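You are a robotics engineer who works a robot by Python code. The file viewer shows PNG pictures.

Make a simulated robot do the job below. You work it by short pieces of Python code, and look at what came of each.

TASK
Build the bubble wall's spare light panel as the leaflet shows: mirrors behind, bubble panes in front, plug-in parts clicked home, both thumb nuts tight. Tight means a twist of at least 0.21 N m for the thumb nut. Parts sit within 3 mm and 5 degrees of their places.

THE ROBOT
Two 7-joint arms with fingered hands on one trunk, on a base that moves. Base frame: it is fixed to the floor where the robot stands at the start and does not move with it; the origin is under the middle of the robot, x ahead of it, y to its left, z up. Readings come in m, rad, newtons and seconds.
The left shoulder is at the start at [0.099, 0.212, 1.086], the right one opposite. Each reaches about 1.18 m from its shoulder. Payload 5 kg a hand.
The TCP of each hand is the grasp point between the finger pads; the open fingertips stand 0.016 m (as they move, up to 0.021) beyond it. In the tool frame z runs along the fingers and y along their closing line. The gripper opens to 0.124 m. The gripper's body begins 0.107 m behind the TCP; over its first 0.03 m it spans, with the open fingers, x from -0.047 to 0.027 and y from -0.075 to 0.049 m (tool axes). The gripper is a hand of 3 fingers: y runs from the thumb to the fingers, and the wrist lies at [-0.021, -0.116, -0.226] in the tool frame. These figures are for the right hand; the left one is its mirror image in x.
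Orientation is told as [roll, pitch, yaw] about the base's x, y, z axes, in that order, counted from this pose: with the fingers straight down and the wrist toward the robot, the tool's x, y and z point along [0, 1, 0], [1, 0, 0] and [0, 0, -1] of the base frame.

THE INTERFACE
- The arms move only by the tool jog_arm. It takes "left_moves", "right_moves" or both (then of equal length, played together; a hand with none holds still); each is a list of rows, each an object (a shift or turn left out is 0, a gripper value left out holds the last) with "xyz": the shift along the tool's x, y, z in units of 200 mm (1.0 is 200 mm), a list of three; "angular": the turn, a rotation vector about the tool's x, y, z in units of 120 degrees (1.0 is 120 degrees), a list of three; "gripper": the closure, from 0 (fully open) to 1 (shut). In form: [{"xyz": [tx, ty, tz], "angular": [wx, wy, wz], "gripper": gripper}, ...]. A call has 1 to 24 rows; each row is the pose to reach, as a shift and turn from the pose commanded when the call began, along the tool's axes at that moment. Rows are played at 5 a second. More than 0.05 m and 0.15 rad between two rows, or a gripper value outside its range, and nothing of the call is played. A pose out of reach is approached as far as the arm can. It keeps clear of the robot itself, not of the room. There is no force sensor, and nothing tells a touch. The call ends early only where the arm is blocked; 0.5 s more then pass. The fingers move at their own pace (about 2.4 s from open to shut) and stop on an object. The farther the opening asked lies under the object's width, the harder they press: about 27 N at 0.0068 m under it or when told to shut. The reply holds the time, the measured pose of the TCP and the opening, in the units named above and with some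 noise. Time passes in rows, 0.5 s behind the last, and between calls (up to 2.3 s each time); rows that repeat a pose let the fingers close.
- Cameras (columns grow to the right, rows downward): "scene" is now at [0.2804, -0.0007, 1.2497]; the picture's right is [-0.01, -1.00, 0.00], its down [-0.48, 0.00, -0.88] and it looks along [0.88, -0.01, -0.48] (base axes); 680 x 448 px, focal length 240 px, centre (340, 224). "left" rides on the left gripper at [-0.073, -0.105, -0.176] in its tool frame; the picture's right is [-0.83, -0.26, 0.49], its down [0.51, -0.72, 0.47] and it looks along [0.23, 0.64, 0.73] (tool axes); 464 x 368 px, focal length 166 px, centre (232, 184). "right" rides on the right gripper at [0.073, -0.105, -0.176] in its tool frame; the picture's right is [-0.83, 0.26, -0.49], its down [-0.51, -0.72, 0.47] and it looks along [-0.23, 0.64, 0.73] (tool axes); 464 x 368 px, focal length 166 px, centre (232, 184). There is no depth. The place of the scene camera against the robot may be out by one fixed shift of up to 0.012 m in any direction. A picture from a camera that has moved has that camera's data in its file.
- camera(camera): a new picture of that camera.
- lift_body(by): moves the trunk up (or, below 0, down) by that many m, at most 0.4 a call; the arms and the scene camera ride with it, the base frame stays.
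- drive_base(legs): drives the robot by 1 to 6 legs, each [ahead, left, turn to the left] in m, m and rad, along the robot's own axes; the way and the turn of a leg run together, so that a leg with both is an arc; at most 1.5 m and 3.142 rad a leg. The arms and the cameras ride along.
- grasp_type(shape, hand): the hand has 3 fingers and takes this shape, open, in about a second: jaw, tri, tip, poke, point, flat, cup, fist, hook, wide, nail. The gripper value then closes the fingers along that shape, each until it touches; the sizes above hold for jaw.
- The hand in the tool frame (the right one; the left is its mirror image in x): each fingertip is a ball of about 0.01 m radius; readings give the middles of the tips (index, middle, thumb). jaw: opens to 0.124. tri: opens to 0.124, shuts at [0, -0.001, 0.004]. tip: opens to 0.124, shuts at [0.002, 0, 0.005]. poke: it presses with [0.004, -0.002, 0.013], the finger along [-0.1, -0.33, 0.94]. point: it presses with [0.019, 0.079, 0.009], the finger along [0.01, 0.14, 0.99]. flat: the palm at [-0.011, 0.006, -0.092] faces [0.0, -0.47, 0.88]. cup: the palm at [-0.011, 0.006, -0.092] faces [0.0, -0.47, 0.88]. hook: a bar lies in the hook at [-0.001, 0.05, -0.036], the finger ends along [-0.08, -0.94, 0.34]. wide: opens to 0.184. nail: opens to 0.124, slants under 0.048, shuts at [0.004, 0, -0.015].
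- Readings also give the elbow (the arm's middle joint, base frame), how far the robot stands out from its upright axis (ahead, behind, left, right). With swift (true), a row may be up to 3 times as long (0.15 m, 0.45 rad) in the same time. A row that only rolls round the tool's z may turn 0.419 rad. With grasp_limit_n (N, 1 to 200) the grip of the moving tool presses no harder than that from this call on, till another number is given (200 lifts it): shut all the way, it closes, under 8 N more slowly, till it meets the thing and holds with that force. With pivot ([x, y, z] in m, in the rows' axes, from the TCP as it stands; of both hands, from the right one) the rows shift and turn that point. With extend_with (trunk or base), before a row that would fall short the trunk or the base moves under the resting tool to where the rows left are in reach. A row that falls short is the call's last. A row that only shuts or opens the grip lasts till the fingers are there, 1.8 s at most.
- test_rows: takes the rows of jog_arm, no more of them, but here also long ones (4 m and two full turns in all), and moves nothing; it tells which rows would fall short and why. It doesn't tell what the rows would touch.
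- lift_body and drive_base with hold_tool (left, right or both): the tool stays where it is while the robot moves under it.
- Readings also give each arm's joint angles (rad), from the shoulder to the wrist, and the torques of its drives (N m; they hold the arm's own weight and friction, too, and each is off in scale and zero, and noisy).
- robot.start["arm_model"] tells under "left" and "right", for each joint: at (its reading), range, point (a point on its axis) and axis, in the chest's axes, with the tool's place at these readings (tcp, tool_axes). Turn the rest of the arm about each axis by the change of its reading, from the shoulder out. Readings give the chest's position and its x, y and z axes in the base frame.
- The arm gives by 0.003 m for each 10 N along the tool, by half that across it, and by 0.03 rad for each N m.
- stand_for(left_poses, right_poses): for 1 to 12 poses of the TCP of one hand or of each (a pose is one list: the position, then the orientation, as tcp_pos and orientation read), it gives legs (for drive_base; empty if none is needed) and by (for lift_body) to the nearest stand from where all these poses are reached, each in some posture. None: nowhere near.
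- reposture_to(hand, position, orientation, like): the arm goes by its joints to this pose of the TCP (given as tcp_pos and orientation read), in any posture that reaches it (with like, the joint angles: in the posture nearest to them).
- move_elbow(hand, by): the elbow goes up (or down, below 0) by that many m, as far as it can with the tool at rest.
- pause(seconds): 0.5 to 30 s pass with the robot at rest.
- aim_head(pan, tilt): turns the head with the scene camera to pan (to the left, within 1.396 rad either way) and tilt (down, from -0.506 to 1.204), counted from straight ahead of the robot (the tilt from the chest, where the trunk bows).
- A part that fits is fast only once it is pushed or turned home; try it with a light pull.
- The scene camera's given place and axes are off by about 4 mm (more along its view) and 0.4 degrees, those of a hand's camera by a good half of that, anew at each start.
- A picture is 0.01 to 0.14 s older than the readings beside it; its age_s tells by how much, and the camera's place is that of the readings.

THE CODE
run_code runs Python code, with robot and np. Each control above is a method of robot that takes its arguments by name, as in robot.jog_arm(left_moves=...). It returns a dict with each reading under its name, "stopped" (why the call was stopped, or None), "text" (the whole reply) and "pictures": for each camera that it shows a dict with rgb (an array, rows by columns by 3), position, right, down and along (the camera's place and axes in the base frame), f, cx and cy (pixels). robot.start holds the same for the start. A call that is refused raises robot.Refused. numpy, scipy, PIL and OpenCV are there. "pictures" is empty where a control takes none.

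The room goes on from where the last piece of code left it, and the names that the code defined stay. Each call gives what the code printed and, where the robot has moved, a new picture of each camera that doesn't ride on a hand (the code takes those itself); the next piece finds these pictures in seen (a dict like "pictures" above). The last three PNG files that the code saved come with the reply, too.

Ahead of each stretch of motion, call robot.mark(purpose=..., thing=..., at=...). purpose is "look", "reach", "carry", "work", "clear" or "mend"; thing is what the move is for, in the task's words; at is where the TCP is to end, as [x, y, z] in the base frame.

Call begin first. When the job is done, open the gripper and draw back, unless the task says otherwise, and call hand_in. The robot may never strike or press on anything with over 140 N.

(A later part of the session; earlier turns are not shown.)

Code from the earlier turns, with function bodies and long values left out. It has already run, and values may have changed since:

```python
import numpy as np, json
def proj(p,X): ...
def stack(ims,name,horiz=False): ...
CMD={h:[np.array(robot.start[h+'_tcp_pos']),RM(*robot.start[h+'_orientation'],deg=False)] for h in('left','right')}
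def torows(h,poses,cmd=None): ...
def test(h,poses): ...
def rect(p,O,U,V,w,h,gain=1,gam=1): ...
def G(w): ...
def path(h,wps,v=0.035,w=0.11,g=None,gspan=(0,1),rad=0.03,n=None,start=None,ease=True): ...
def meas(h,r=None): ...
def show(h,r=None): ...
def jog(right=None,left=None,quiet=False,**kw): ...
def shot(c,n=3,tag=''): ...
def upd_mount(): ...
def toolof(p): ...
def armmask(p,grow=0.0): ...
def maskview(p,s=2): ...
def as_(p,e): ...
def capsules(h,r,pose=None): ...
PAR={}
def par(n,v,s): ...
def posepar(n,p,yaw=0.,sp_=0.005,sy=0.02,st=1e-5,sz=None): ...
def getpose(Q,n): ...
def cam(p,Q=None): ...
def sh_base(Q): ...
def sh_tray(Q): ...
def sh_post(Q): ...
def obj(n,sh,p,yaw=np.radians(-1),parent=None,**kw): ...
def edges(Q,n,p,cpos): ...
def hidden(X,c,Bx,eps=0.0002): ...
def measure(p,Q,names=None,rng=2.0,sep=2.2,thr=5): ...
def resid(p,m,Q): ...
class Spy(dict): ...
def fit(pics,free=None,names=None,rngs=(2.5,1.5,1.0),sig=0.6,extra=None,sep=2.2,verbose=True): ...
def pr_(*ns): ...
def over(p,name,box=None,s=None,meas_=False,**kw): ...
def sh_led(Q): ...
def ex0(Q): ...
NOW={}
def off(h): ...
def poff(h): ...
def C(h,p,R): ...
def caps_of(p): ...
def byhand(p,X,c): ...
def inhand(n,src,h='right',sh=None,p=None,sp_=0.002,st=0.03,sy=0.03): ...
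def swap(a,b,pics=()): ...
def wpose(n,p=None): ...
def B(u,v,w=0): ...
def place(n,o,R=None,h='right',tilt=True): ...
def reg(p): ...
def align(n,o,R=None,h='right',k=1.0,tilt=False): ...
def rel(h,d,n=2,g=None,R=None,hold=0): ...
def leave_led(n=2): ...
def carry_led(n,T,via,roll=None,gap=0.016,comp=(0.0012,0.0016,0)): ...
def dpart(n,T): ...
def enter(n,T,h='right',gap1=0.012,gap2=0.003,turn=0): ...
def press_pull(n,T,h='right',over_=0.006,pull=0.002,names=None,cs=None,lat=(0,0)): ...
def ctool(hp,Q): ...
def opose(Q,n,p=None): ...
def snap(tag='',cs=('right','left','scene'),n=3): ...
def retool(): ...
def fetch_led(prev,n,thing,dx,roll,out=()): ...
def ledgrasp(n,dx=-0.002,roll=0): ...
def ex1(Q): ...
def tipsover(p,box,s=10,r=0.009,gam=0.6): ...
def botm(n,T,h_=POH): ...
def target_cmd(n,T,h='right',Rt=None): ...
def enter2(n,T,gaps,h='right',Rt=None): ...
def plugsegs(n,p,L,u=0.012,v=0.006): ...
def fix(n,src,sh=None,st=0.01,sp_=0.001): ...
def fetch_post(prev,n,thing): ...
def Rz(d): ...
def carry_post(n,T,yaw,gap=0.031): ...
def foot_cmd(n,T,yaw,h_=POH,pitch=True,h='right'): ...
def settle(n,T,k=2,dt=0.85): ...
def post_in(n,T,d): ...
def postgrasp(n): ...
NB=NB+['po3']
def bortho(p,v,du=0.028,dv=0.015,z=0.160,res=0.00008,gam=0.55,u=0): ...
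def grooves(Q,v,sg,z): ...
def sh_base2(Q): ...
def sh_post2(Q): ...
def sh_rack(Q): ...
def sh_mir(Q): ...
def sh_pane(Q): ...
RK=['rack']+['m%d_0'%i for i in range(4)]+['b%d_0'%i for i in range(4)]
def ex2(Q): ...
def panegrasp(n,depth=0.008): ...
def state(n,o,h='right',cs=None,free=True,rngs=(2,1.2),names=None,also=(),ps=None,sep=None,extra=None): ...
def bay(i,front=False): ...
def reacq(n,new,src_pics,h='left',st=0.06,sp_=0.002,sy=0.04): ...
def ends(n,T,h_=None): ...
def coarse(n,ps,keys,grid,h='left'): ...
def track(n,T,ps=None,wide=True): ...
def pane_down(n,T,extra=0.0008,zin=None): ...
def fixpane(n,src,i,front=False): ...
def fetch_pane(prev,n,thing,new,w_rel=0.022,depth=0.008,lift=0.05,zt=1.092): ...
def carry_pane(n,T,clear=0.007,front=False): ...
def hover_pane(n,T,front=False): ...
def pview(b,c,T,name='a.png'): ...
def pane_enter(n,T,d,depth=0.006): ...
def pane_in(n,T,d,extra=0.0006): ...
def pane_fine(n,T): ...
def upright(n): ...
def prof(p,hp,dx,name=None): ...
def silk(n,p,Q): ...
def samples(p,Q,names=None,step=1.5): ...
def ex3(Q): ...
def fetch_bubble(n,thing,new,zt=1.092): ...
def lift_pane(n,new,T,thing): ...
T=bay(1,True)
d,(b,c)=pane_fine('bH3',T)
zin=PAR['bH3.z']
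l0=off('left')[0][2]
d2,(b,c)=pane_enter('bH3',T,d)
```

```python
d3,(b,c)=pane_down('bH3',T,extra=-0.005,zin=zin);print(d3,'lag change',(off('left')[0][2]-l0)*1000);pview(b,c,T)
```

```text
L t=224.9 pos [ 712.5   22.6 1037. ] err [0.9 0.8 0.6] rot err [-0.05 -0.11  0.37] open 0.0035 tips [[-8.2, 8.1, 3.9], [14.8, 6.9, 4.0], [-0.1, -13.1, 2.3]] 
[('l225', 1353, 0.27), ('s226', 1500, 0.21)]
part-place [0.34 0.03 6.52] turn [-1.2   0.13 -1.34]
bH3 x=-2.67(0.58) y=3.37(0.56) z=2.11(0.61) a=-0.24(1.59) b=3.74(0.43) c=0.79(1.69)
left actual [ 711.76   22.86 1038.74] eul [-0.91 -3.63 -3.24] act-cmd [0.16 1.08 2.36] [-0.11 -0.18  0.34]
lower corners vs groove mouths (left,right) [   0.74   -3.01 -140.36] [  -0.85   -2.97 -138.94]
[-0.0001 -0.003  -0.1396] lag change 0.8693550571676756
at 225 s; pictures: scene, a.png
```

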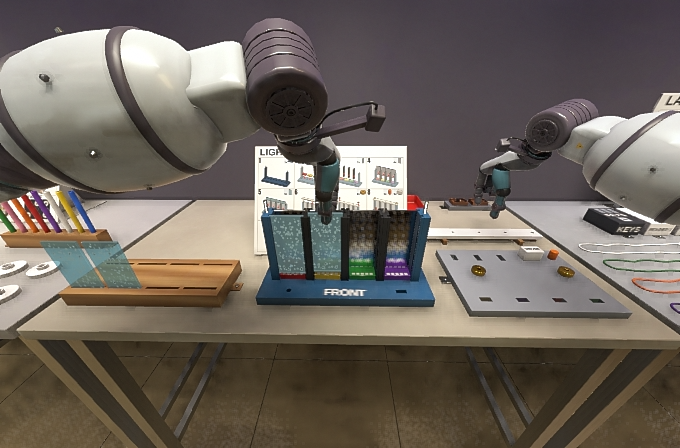

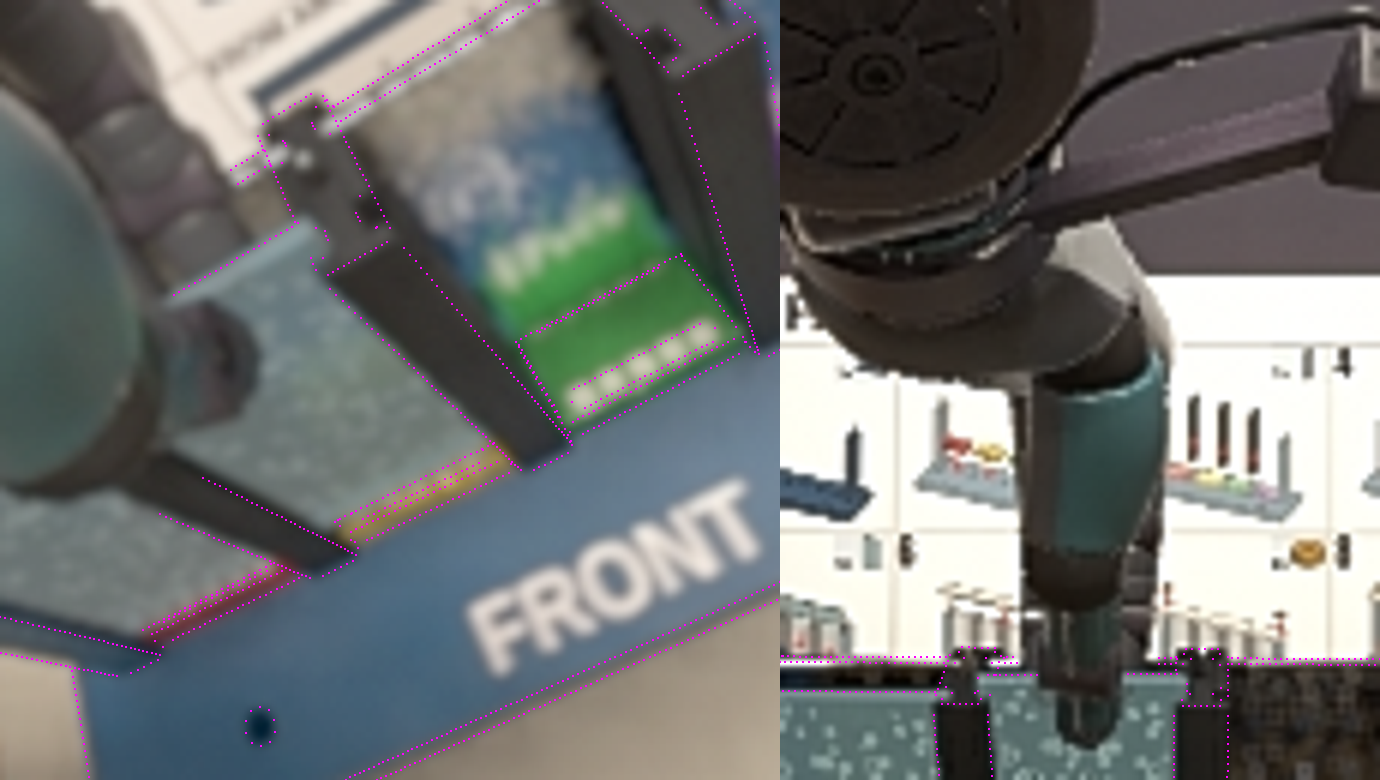

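```python
def release_pane():
    p0,R0_=CMD['left']
    robot.mark(purpose='clear',thing='bubble pane',at=(p0+[-0.0015,0,0.02]).tolist())
    jog(left=[(p0+[-0.001,0,0.0005],R0_,G(0.007)),(p0+[-0.0015,0,0.003],R0_,G(0.009)),(p0+[-0.0015,0,0.02],R0_,G(0.012))])
release_pane()
fixpane('b2','bH3',1,True)
b,c=snap('b2',('left','scene'))
fit([b,c],free=['b2','pic%d'%b['id'],'pic%d'%c['id']],names=['b2']+NB+RK,rngs=(2,1.2),sep=1.5);pr_('b2')
pview(b,c,T)
```

```text
L t=226.0 pos [ 707.8   21.8 1055.9] err [-2.3  0.  -0.5] rot err [-0.11 -0.11  0.36] open 0.0109 tips [[-8.3, 12.2, 4.2], [14.9, 12.9, 4.0], [-0.5, -17.0, 2.1]] 
[('l227', 1245, 0.3), ('s228', 1492, 0.2)]
b2 x=-13.45(0.61) y=39.05(1.00) z=158.82(0.60) a=0.01(0.54) b=-0.00(0.57) c=0.01(0.98)
at 226 s; pictures: scene, a.png
```

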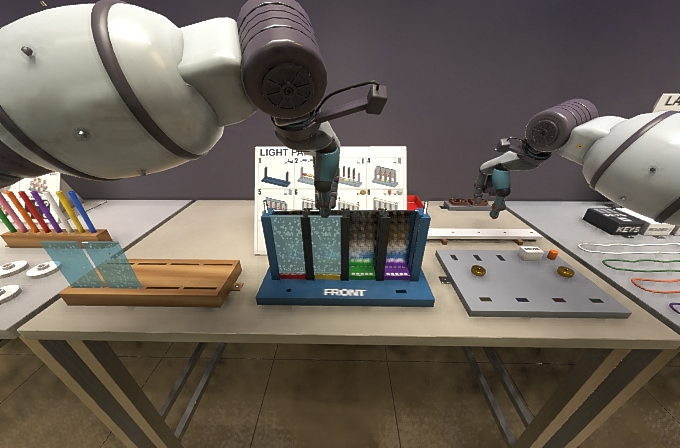

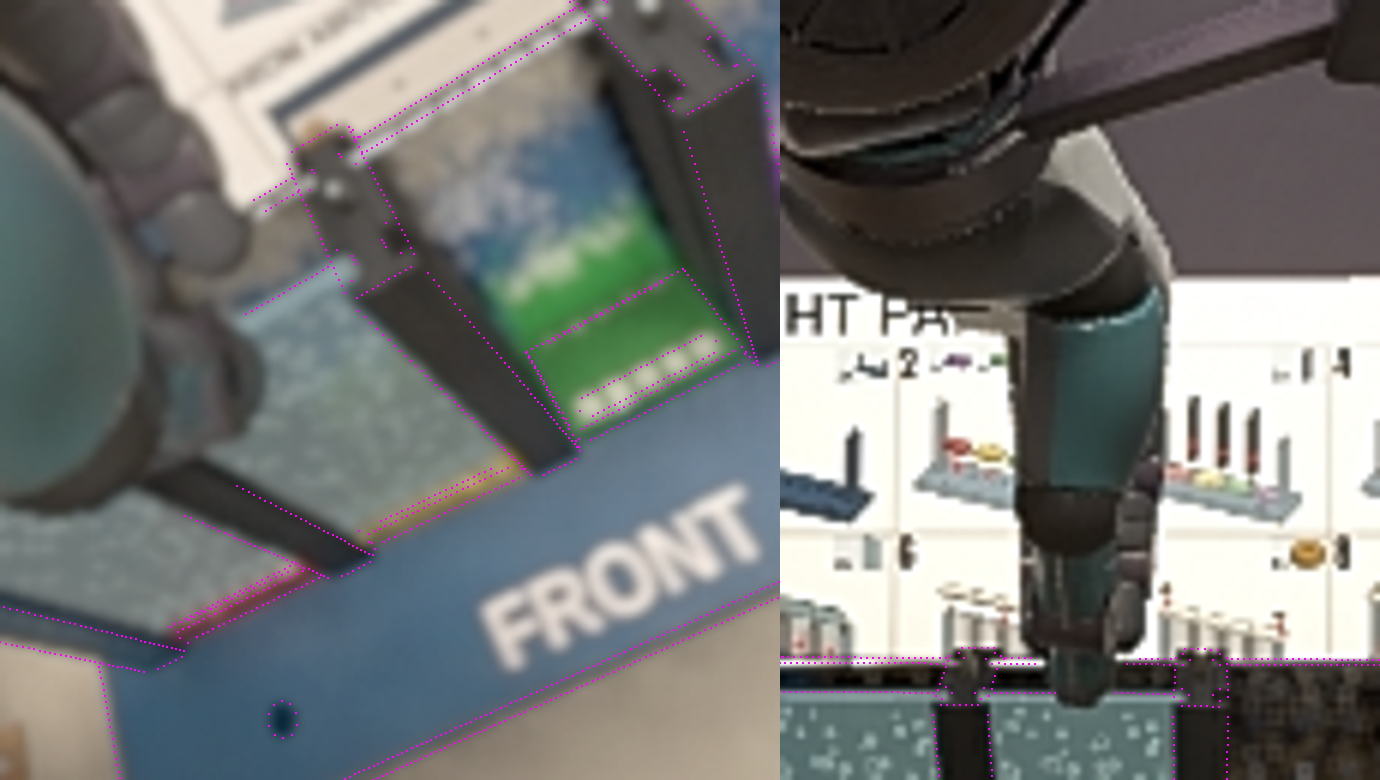

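```python
T=bay(2,True)
b,c=fetch_bubble('b2_0','bubble pane','bH4');pview(b,c,getpose(PAR,'b2_0')[0])
```

```text
L t=231.7 pos [670.6 448.  997.4] err [-1.2 -0.8  1. ] rot err [ 0.06  0.17 -0.15] open 0.0 tips [[-8.2, 9.3, 5.0], [15.8, 8.8, 4.6], [0.0, -10.8, 3.9]] 
[('l229', 902, 0.18), ('s230', 1452, 0.19)]
part-place [-0.56  0.04  0.56] turn [ 0.59 -0.91  0.89]
bH4 x=-2.18(0.52) y=4.53(0.66) z=3.26(0.72) a=0.60(0.76) b=-1.03(0.75) c=0.99(0.55)
left actual [671.29 449.57 998.01] eul [-0.    0.12 -1.27] act-cmd [-0.49  0.77  1.59] [-0.    0.12 -0.1 ]
at 232 s; pictures: scene, a.png
```

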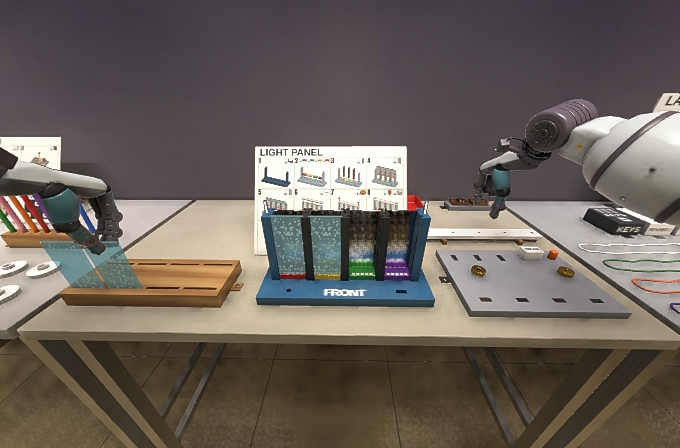

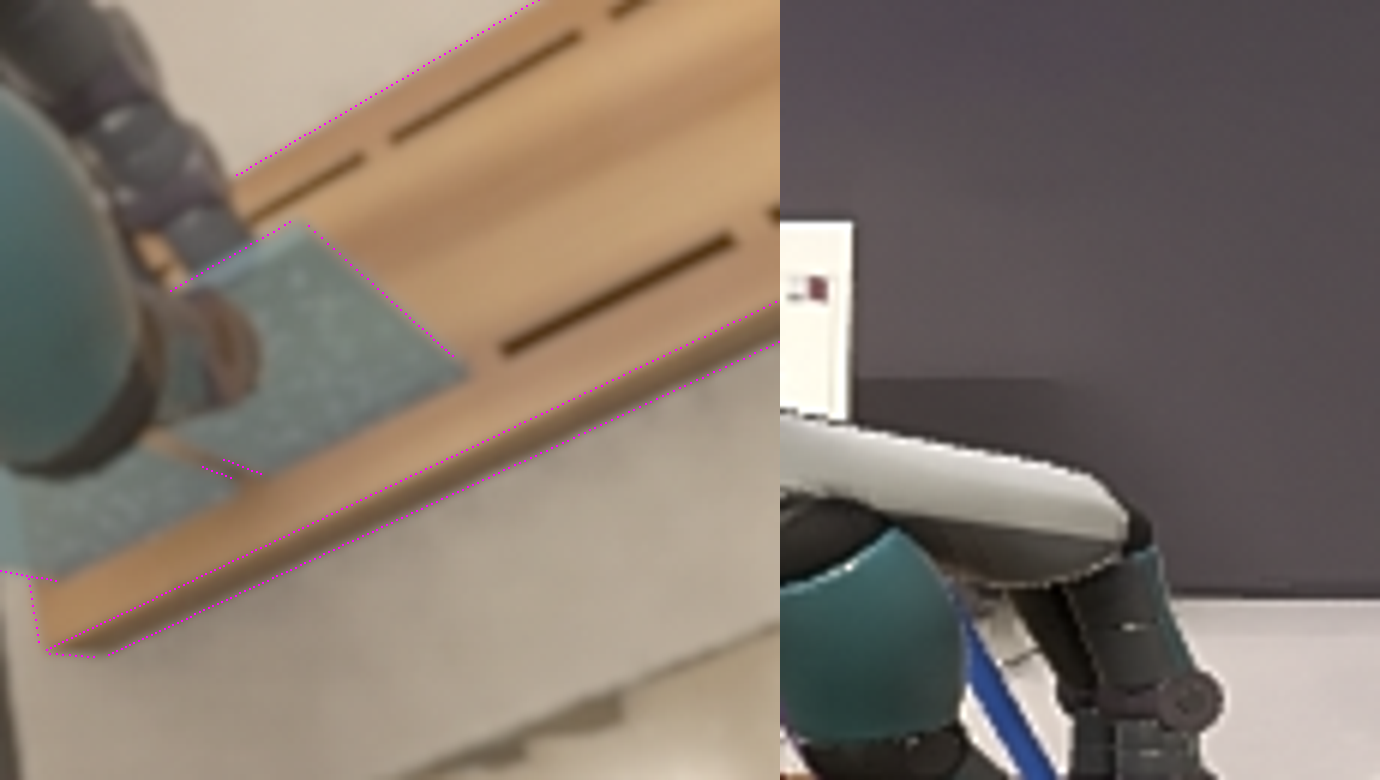

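```python
b,c=lift_pane('bH4','bH5',T,'bubble pane')
u=proj(cam(c),opose(PAR,'bH5',NOW)[0])[0]
stack([over(b,None,(200,170,330,300),6,gam=0.7),over(c,None,(max(0,u[0]-50),130,max(0,u[0]-50)+130,290),5)],'a.png',True)
```

```text
L t=233.4 pos [ 669.9  447.2 1097.3] err [-1.9 -1.6  0.9] rot err [ 0.06  0.17 -0.15] open 0.0 tips [[-9.3, 10.4, 5.0], [15.0, 9.3, 5.3], [-1.4, -11.1, 3.7]] 
coarse (np.float64(97.82007922041586), (np.float64(-0.05235987755982989), np.float64(0.039269908169872414)))
[('l231', 892, 0.22), ('s232', 1494, 0.22)]
part-place [-48.71 503.48  66.44] turn [-1.68  5.    0.6 ]
bH5 x=-1.86(0.50) y=3.98(0.57) z=3.13(0.55) a=-1.63(0.45) b=4.90(0.25) c=0.73(0.63)
left actual [ 670.52  448.66 1097.4 ] eul [-0.05  0.1  -1.28] act-cmd [-1.26 -0.15  0.98] [-0.05  0.1  -0.12]
at 233 s; pictures: scene, a.png
```

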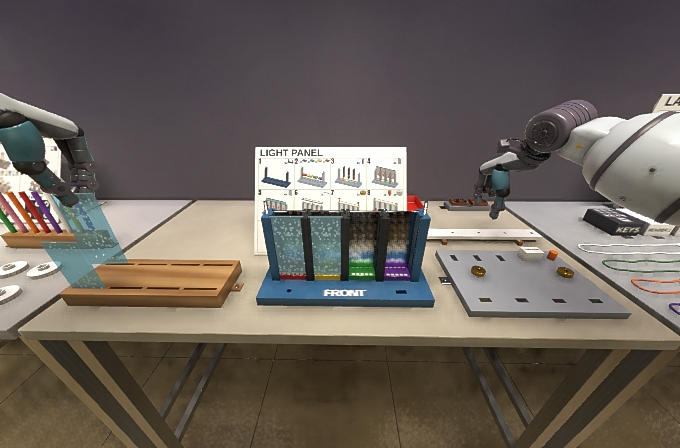

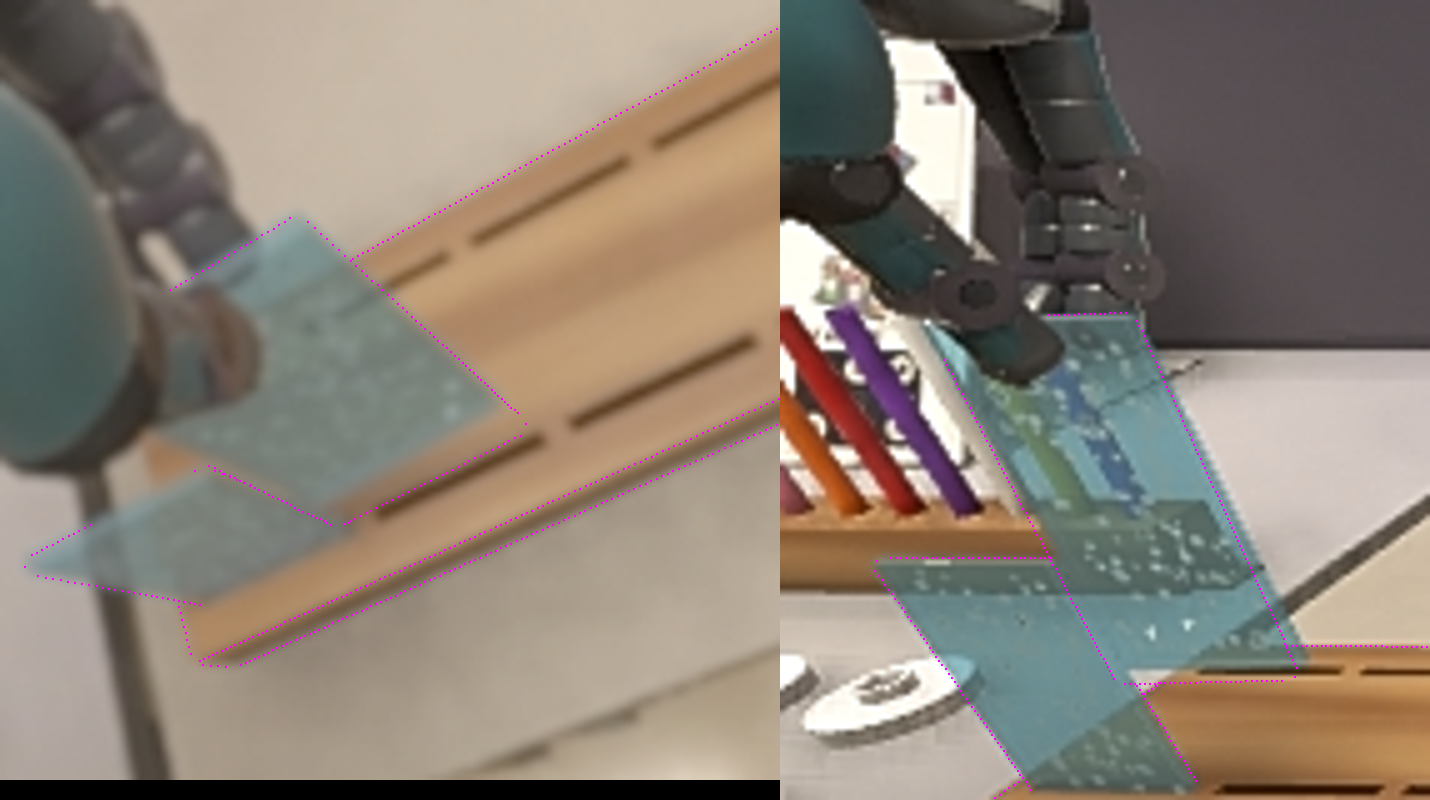

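```python
ps=snap('bH6',('left','scene'));reacq('bH5','bH6',ps,sp_=0.001,sy=0.06);par('bH6.x',-0.0025,0.001);PAR['bH6.b']=0.02;PAR['bH6.a']=0;PAR['bH6.c']=0.0
print('coarse',coarse('bH6',ps,['a','b'],[np.radians(np.arange(-3,3.1,0.75)),np.radians(np.arange(-4.5,4.6,0.75))]))
b,c=state('bH6',T,'left',names=['bH6']+NB+RK,ps=ps,rngs=(2.5,1.6,1.2))
print({k:v for k,v in b.items() if k in('tips','open','t')}, b.keys())
u=proj(cam(c),opose(PAR,'bH6',NOW)[0])[0]
stack([over(b,None,(200,170,330,300),6,gam=0.7),over(c,None,(max(0,u[0]-50),130,max(0,u[0]-50)+130,290),5)],'a.png',True)
r=robot.camera(camera='left');print([ (k,r[k]) for k in r if k.startswith('left') and ('open' in k or 'tip' in k)])
```

```text
coarse (np.float64(104.26353439603842), (np.float64(-0.039269908169872414), np.float64(0.06544984694978735)))
[('l233', 894, 0.21), ('s234', 1496, 0.22)]
part-place [-48.66 503.28  66.38] turn [-1.52  5.06  0.93]
bH6 x=-1.80(0.48) y=3.79(0.54) z=3.10(0.55) a=-1.48(0.42) b=4.96(0.25) c=1.05(0.64)
left actual [ 670.51  448.64 1097.38] eul [-0.05  0.1  -1.28] act-cmd [-1.26 -0.16  0.97] [-0.05  0.1  -0.12]
{} dict_keys(['position', 'right', 'down', 'along', 'f', 'cx', 'cy', 'age_s', 'rgb', 'cam', 'tag', 'r', 'tool', 'id', 'objs', 'hp', 'caps', 'spl'])
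[]
at 233 s; pictures: a.png
```

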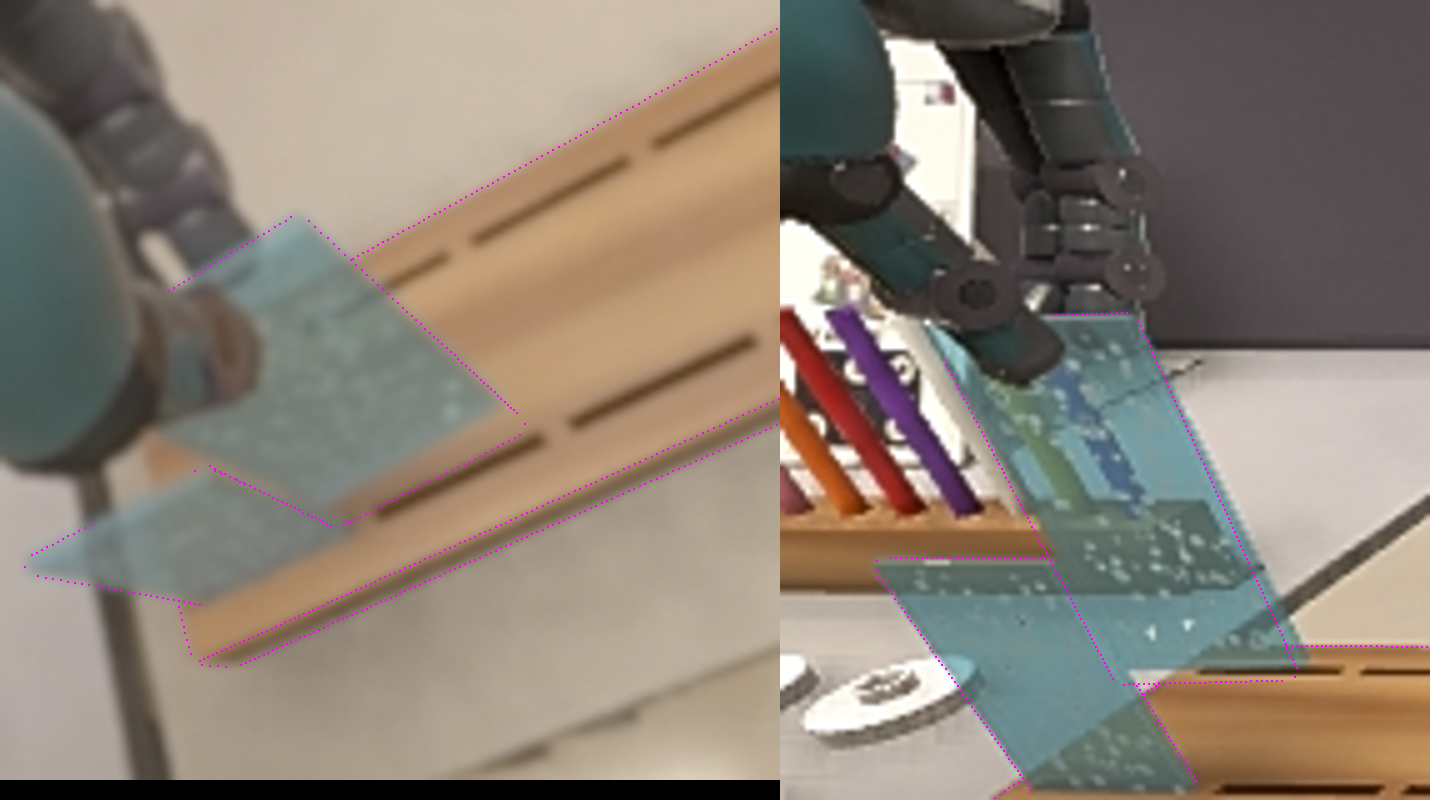

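```python
for bb in (0.0,0.015,0.03):
    PAR['bH6.b']=bb;PAR['bH6.a']=0;PAR['bH6.c']=0.01;PAR['bH6.x']=-0.002;PAR['bH6.y']=0.0042
    b,c=state('bH6',T,'left',names=['bH6']+NB+RK,ps=ps,rngs=(2.5,1.6,1.2))
    if bb==0.015: stack([over(b,None,(200,170,330,300),6,gam=0.7),over(c,None,(max(0,u[0]-50),130,max(0,u[0]-50)+130,290),5)],'a.png',True)
```

```text
[('l233', 894, 0.21), ('s234', 1504, 0.2)]
part-place [-49.03 503.59  66.52] turn [-0.2   1.34  2.74]
bH6 x=-2.14(0.45) y=4.05(0.52) z=3.17(0.53) a=-0.15(0.36) b=1.24(0.24) c=2.86(0.47)
left actual [ 670.47  448.69 1097.44] eul [-0.05  0.1  -1.28] act-cmd [-1.3  -0.11  1.03] [-0.05  0.1  -0.12]
[('l233', 894, 0.21), ('s234', 1502, 0.2)]
part-place [-49.03 503.58  66.51] turn [-0.19  1.35  2.76]
bH6 x=-2.13(0.45) y=4.05(0.52) z=3.16(0.53) a=-0.14(0.36) b=1.25(0.24) c=2.88(0.47)
left actual [ 670.47  448.69 1097.44] eul [-0.05  0.1  -1.28] act-cmd [-1.3  -0.11  1.03] [-0.05  0.1  -0.12]
[('l233', 894, 0.21), ('s234', 1502, 0.2)]
part-place [-49.03 503.58  66.51] turn [-0.2   1.36  2.75]
bH6 x=-2.13(0.45) y=4.05(0.52) z=3.16(0.53) a=-0.15(0.36) b=1.26(0.24) c=2.87(0.47)
left actual [ 670.47  448.69 1097.44] eul [-0.05  0.1  -1.28] act-cmd [-1.3  -0.11  1.03] [-0.05  0.1  -0.12]
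at 233 s; pictures: a.png
```

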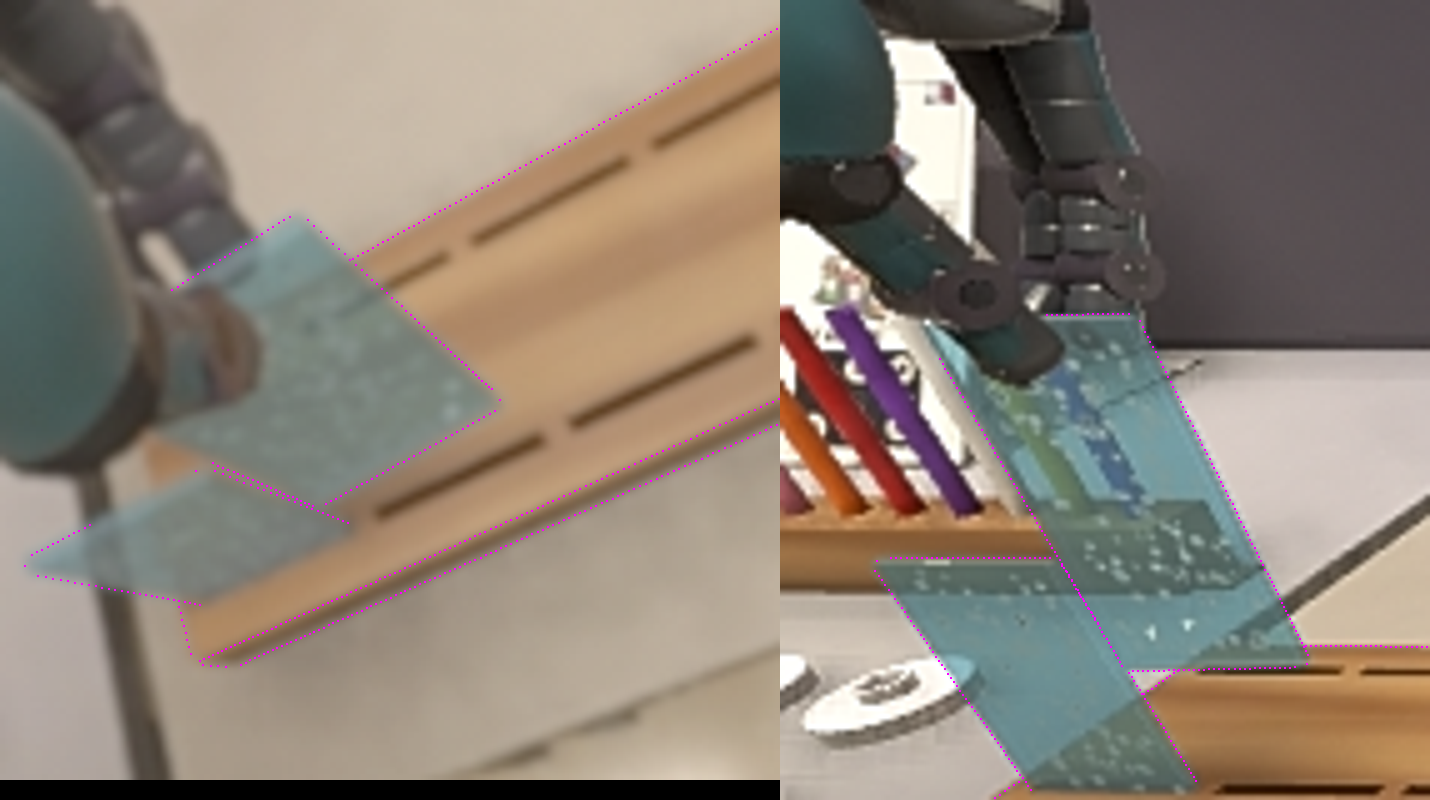

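```python
robot.mark(purpose='carry',thing='bubble pane',at=place('bH6',T,h='left')[0].tolist())
d,(b,c)=hover_pane('bH6',T,front=True);print(d,upright('bH6'));pview(b,c,T)
```

```text
L t=237.7 pos [ 705.4  -56.  1182.9] err [-2.8  1.2 -0.1] rot err [0.13 0.04 0.03] open 0.0 tips [[-9.3, 10.4, 5.0], [15.0, 9.3, 5.3], [-1.4, -11.1, 3.7]] 
coarse (np.float64(158.0594371420278), (np.float64(-0.013089969389957472), np.float64(0.017453292519943295)))
[('l235', 612, 0.24), ('s236', 1549, 0.21)]
part-place [ -2.67   0.91 153.7 ] turn [-0.24  0.65 -0.07]
bH6 x=-2.08(0.49) y=3.78(0.40) z=3.51(0.46) a=-0.41(0.27) b=1.95(0.25) c=2.66(0.81)
left actual [ 706.48  -54.63 1184.32] eul [ 0.23 -1.3  -3.89] act-cmd [-1.76  2.54  1.35] [ 0.01 -0.05  0.15]
lower corners vs groove mouths (left,right) [-4.27  0.29  7.37] [-4.35  0.29  7.66]
[-0.0043  0.0003  0.0075] True
at 238 s; pictures: scene, a.png
```

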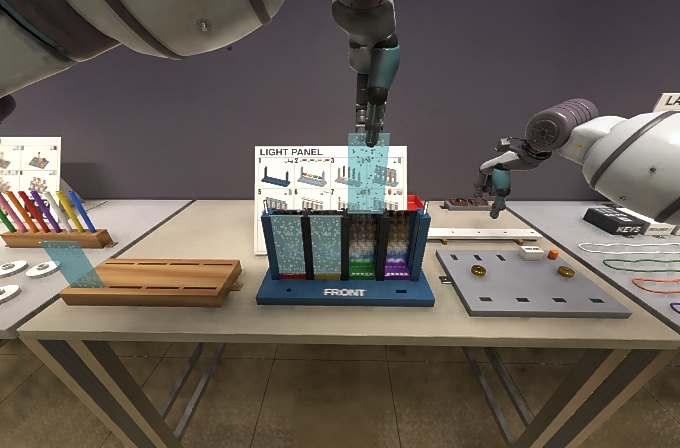

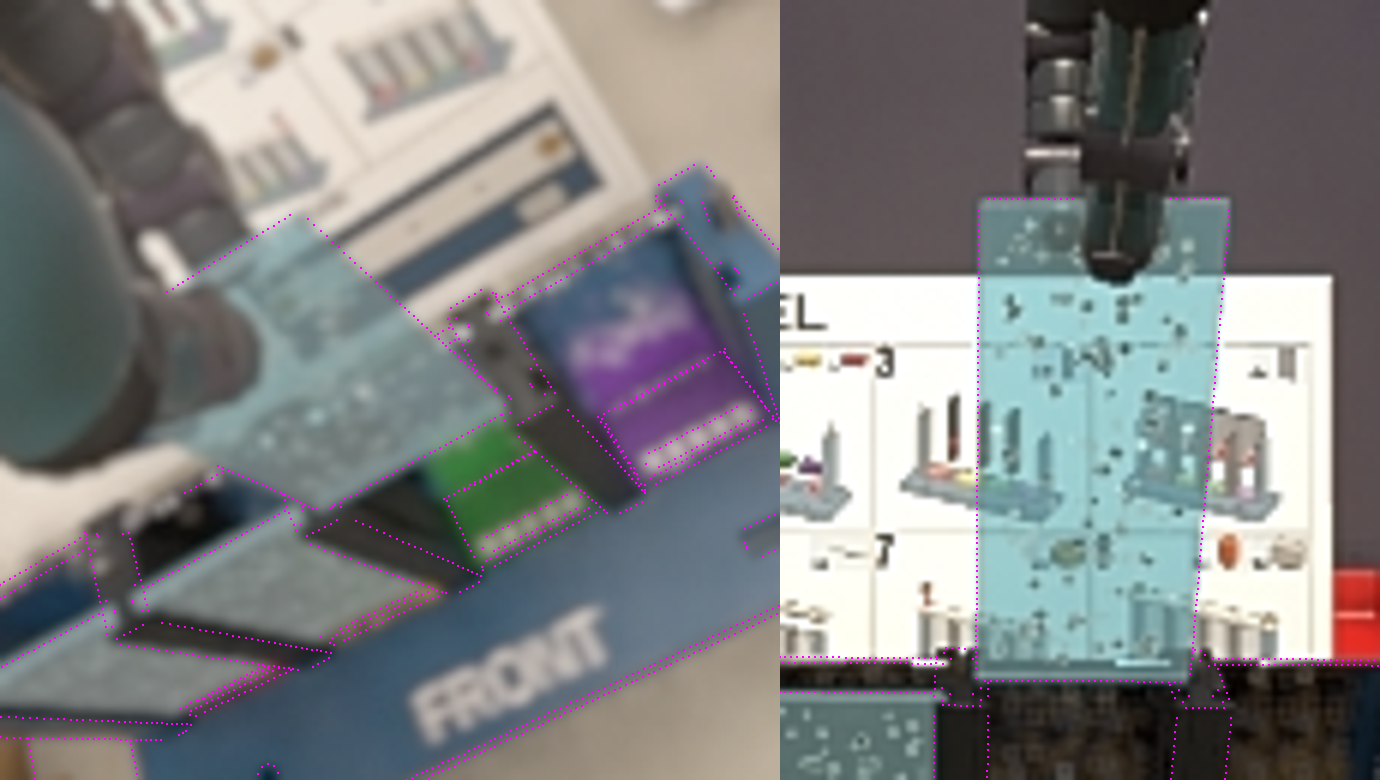

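```python
d,(b,c)=pane_fine('bH6',T);print(d,upright('bH6'));pview(b,c,T)
```

```text
L t=238.3 pos [ 711.7  -57.8 1177.6] err [ 0.8  0.3 -0.9] rot err [-0.19  0.18 -0.04] open 0.0 tips [[-9.3, 10.4, 5.0], [15.0, 9.3, 5.3], [-1.4, -11.1, 3.7]] 
[('l237', 624, 0.28), ('s238', 1552, 0.22)]
part-place [  1.35  -0.8  148.66] turn [-0.11 -0.43  0.75]
bH6 x=-2.35(0.51) y=3.85(0.41) z=3.37(0.47) a=-0.31(0.28) b=1.47(0.29) c=3.50(0.85)
left actual [ 710.77  -56.51 1179.44] eul [ 0.32 -1.89 -3.92] act-cmd [-0.17  1.6   0.97] [-0.17  0.01  0.05]
lower corners vs groove mouths (left,right) [ 2.01 -1.06  2.4 ] [ 2.9  -1.05  2.53]
[ 0.0025 -0.0011  0.0025] True
at 238 s; pictures: scene, a.png
```

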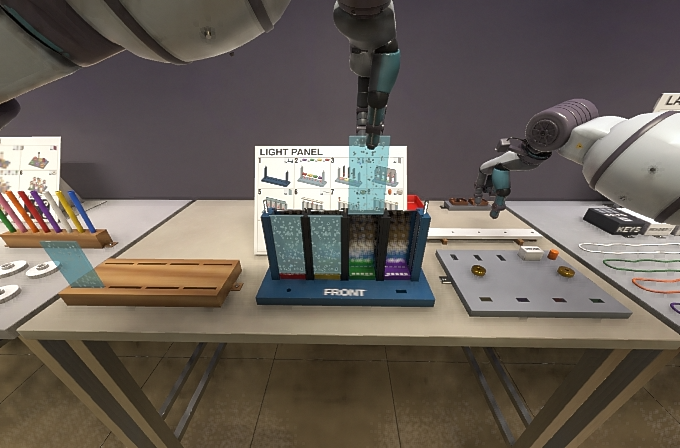

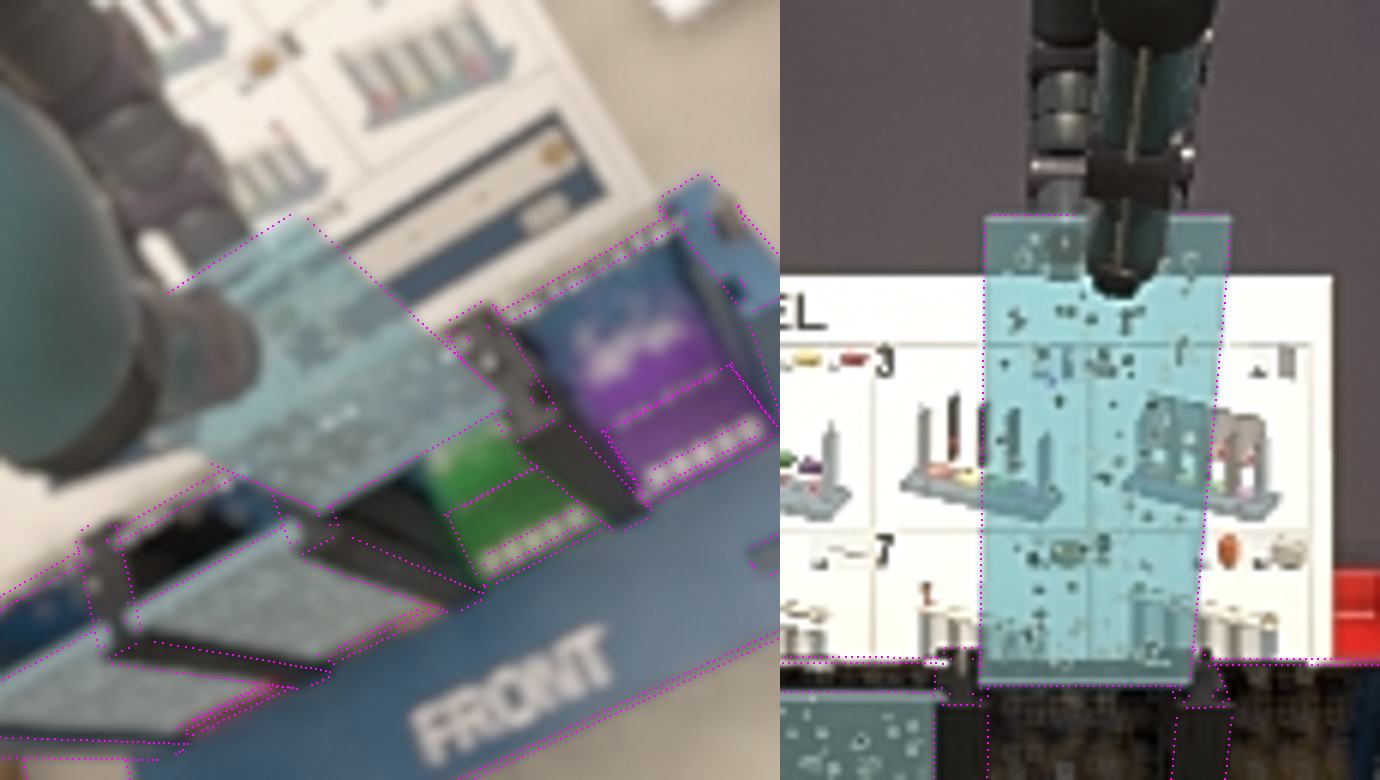

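```python
zin=PAR['bH6.z'];l0=off('left')[0][2]
d2,(b,c)=pane_enter('bH6',T,d*[0.85,1,1]);print(d2,'lag change',(off('left')[0][2]-l0)*1000);pview(b,c,T)
```

```text
L t=239.6 pos [ 707.3  -57.2 1168.5] err [-1.6 -0.2 -1.5] rot err [-0.19  0.18 -0.04] open 0.0 tips [[-9.3, 10.4, 5.0], [15.0, 9.3, 5.3], [-0.5, -12.3, 4.7]] 
[('l239', 624, 0.26), ('s240', 1539, 0.22)]
part-place [ -0.81   0.29 139.59] turn [ 0.01 -0.03  0.63]
bH6 x=-2.11(0.51) y=3.84(0.44) z=2.89(0.49) a=-0.16(0.31) b=1.83(0.27) c=3.42(0.93)
left actual [ 708.36  -55.35 1170.85] eul [ 0.27 -1.85 -3.96] act-cmd [-0.51  1.66  0.84] [-0.21  0.05  0.02]
lower corners vs groove mouths (left,right) [-1.11  0.3  -6.6 ] [-0.36  0.3  -6.61]
[-0.0007  0.0003 -0.0066] lag change -0.12939047316073982
at 240 s; pictures: scene, a.png
```

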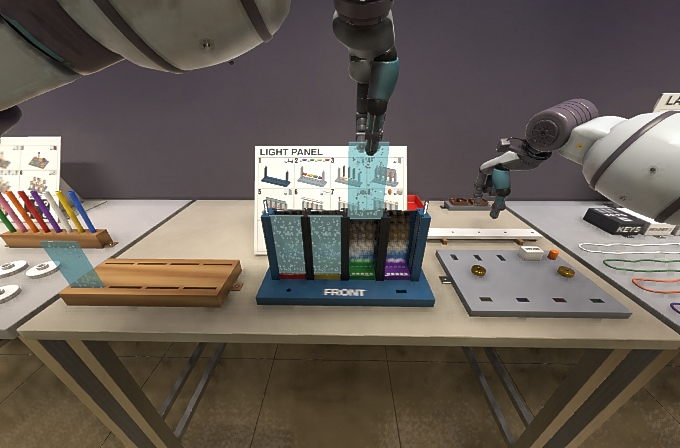

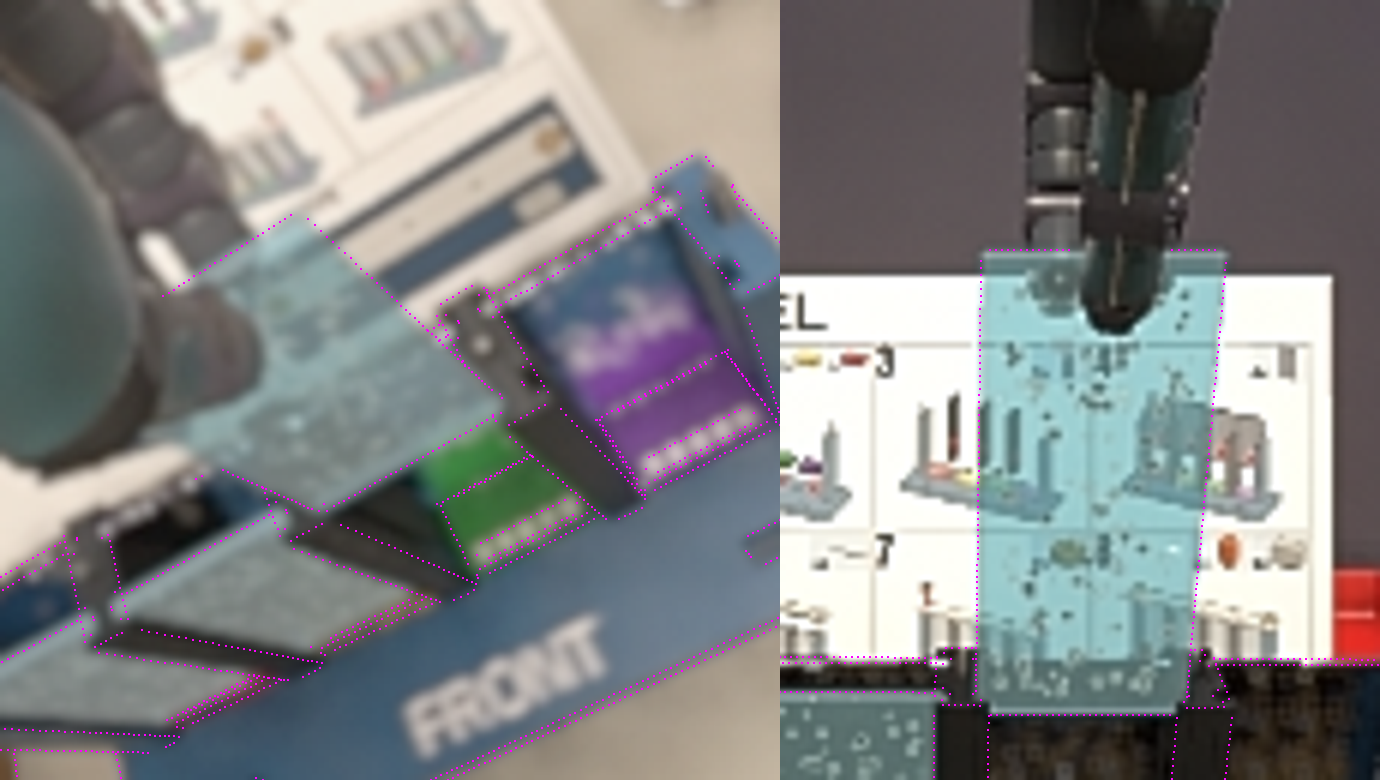

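```python
d3,(b,c)=pane_down('bH6',T,extra=-0.0068,zin=0.003);print(d3,'lag change',(off('left')[0][2]-l0)*1000);pview(b,c,T)
```

```text
L t=241.5 pos [ 708.8  -56.5 1035.7] err [-0.6  0.7 -1.4] rot err [-0.08  0.06 -0.03] open 0.0 tips [[-9.3, 10.4, 5.0], [14.9, 7.7, 4.8], [-0.5, -12.3, 4.7]] 
[('l241', 1054, 0.3), ('s242', 1417, 0.22)]
part-place [-0.15  0.24  8.54] turn [-1.05  0.08 -0.41]
bH6 x=-2.16(0.60) y=3.91(0.52) z=3.02(0.65) a=-1.29(1.89) b=2.00(0.35) c=2.36(1.79)
left actual [ 709.07  -55.48 1039.67] eul [ 0.31 -1.91 -3.94] act-cmd [-0.36  1.74  2.56] [-0.18 -0.01  0.03]
lower corners vs groove mouths (left,right) [  -0.14   -2.43 -138.26] [  -0.62   -2.41 -137.01]
[-0.0004 -0.0024 -0.1376] lag change 1.5918146914581932
at 242 s; pictures: scene, a.png
```

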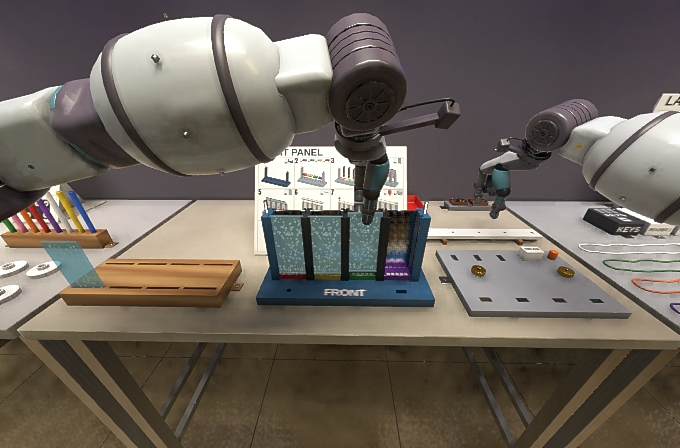

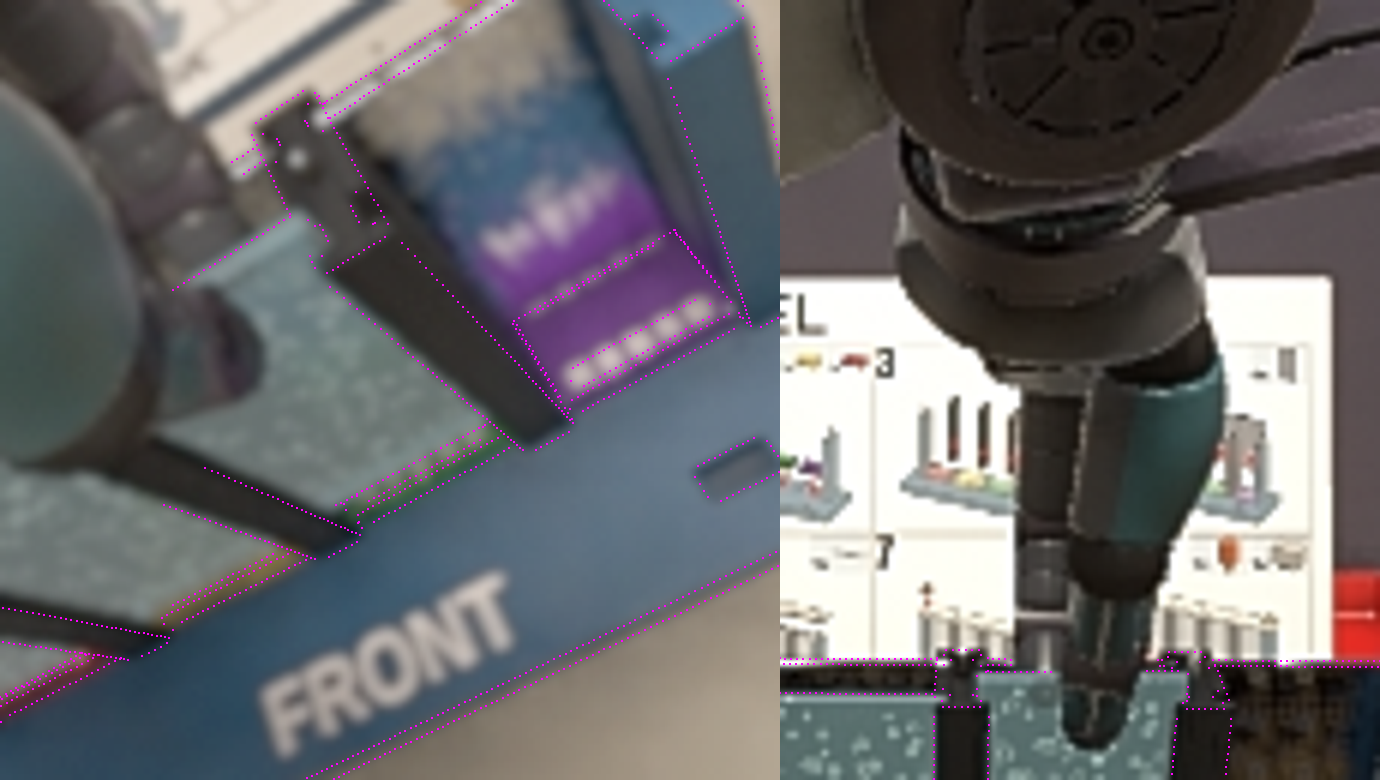

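```python
release_pane()
fixpane('b3','bH6',2,True)
b,c=snap('b3',('left','scene'))
fit([b,c],free=['b3','pic%d'%b['id'],'pic%d'%c['id']],names=['b3']+NB+RK,rngs=(2,1.2),sep=1.5);pr_('b3')
pview(b,c,T,'b.png')
if abs(PAR['b3.z']-0.1588)<0.001:
    T=bay(3,True)
    b,c=fetch_bubble('b3_0','bubble pane','bH7')
    stack([over(b,None,(200,170,330,300),6,gam=0.7),over(c,None,(0,180,130,310),6)],'a.png',True)
```

```text
L t=242.7 pos [ 705.8  -56.6 1056.4] err [-2.1  0.6 -0.7] rot err [-0.08  0.11 -0.03] open 0.0154 tips [[-8.1, 16.7, 3.8], [15.1, 17.8, 3.9], [0.4, -17.5, 4.3]] 
[('l243', 995, 0.29), ('s244', 1433, 0.22)]
b3 x=-14.00(0.62) y=-39.05(1.00) z=158.58(0.58) a=0.01(0.54) b=0.00(0.57) c=-0.11(0.97)
L t=248.6 pos [671.4 530.6 997.5] err [-2.3  1.6  1. ] rot err [ 0.    0.17 -0.1 ] open 0.0014 tips [[-8.5, 8.4, 5.3], [15.5, 10.2, 5.1], [-0.1, -15.2, 4.0]] 
[('l245', 664, 0.17), ('s246', 1390, 0.2)]
part-place [-2.12 -0.02 -0.43] turn [ 0.58 -1.1   0.36]
bH7 x=-3.93(0.53) y=2.69(0.70) z=2.24(0.73) a=0.79(0.78) b=-1.17(0.70) c=0.45(0.50)
left actual [673.48 531.53 998.11] eul [-0.21  0.07 -1.26] act-cmd [-0.25  2.54  1.63] [-0.21  0.07 -0.09]
at 249 s; pictures: scene, b.png, a.png
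```

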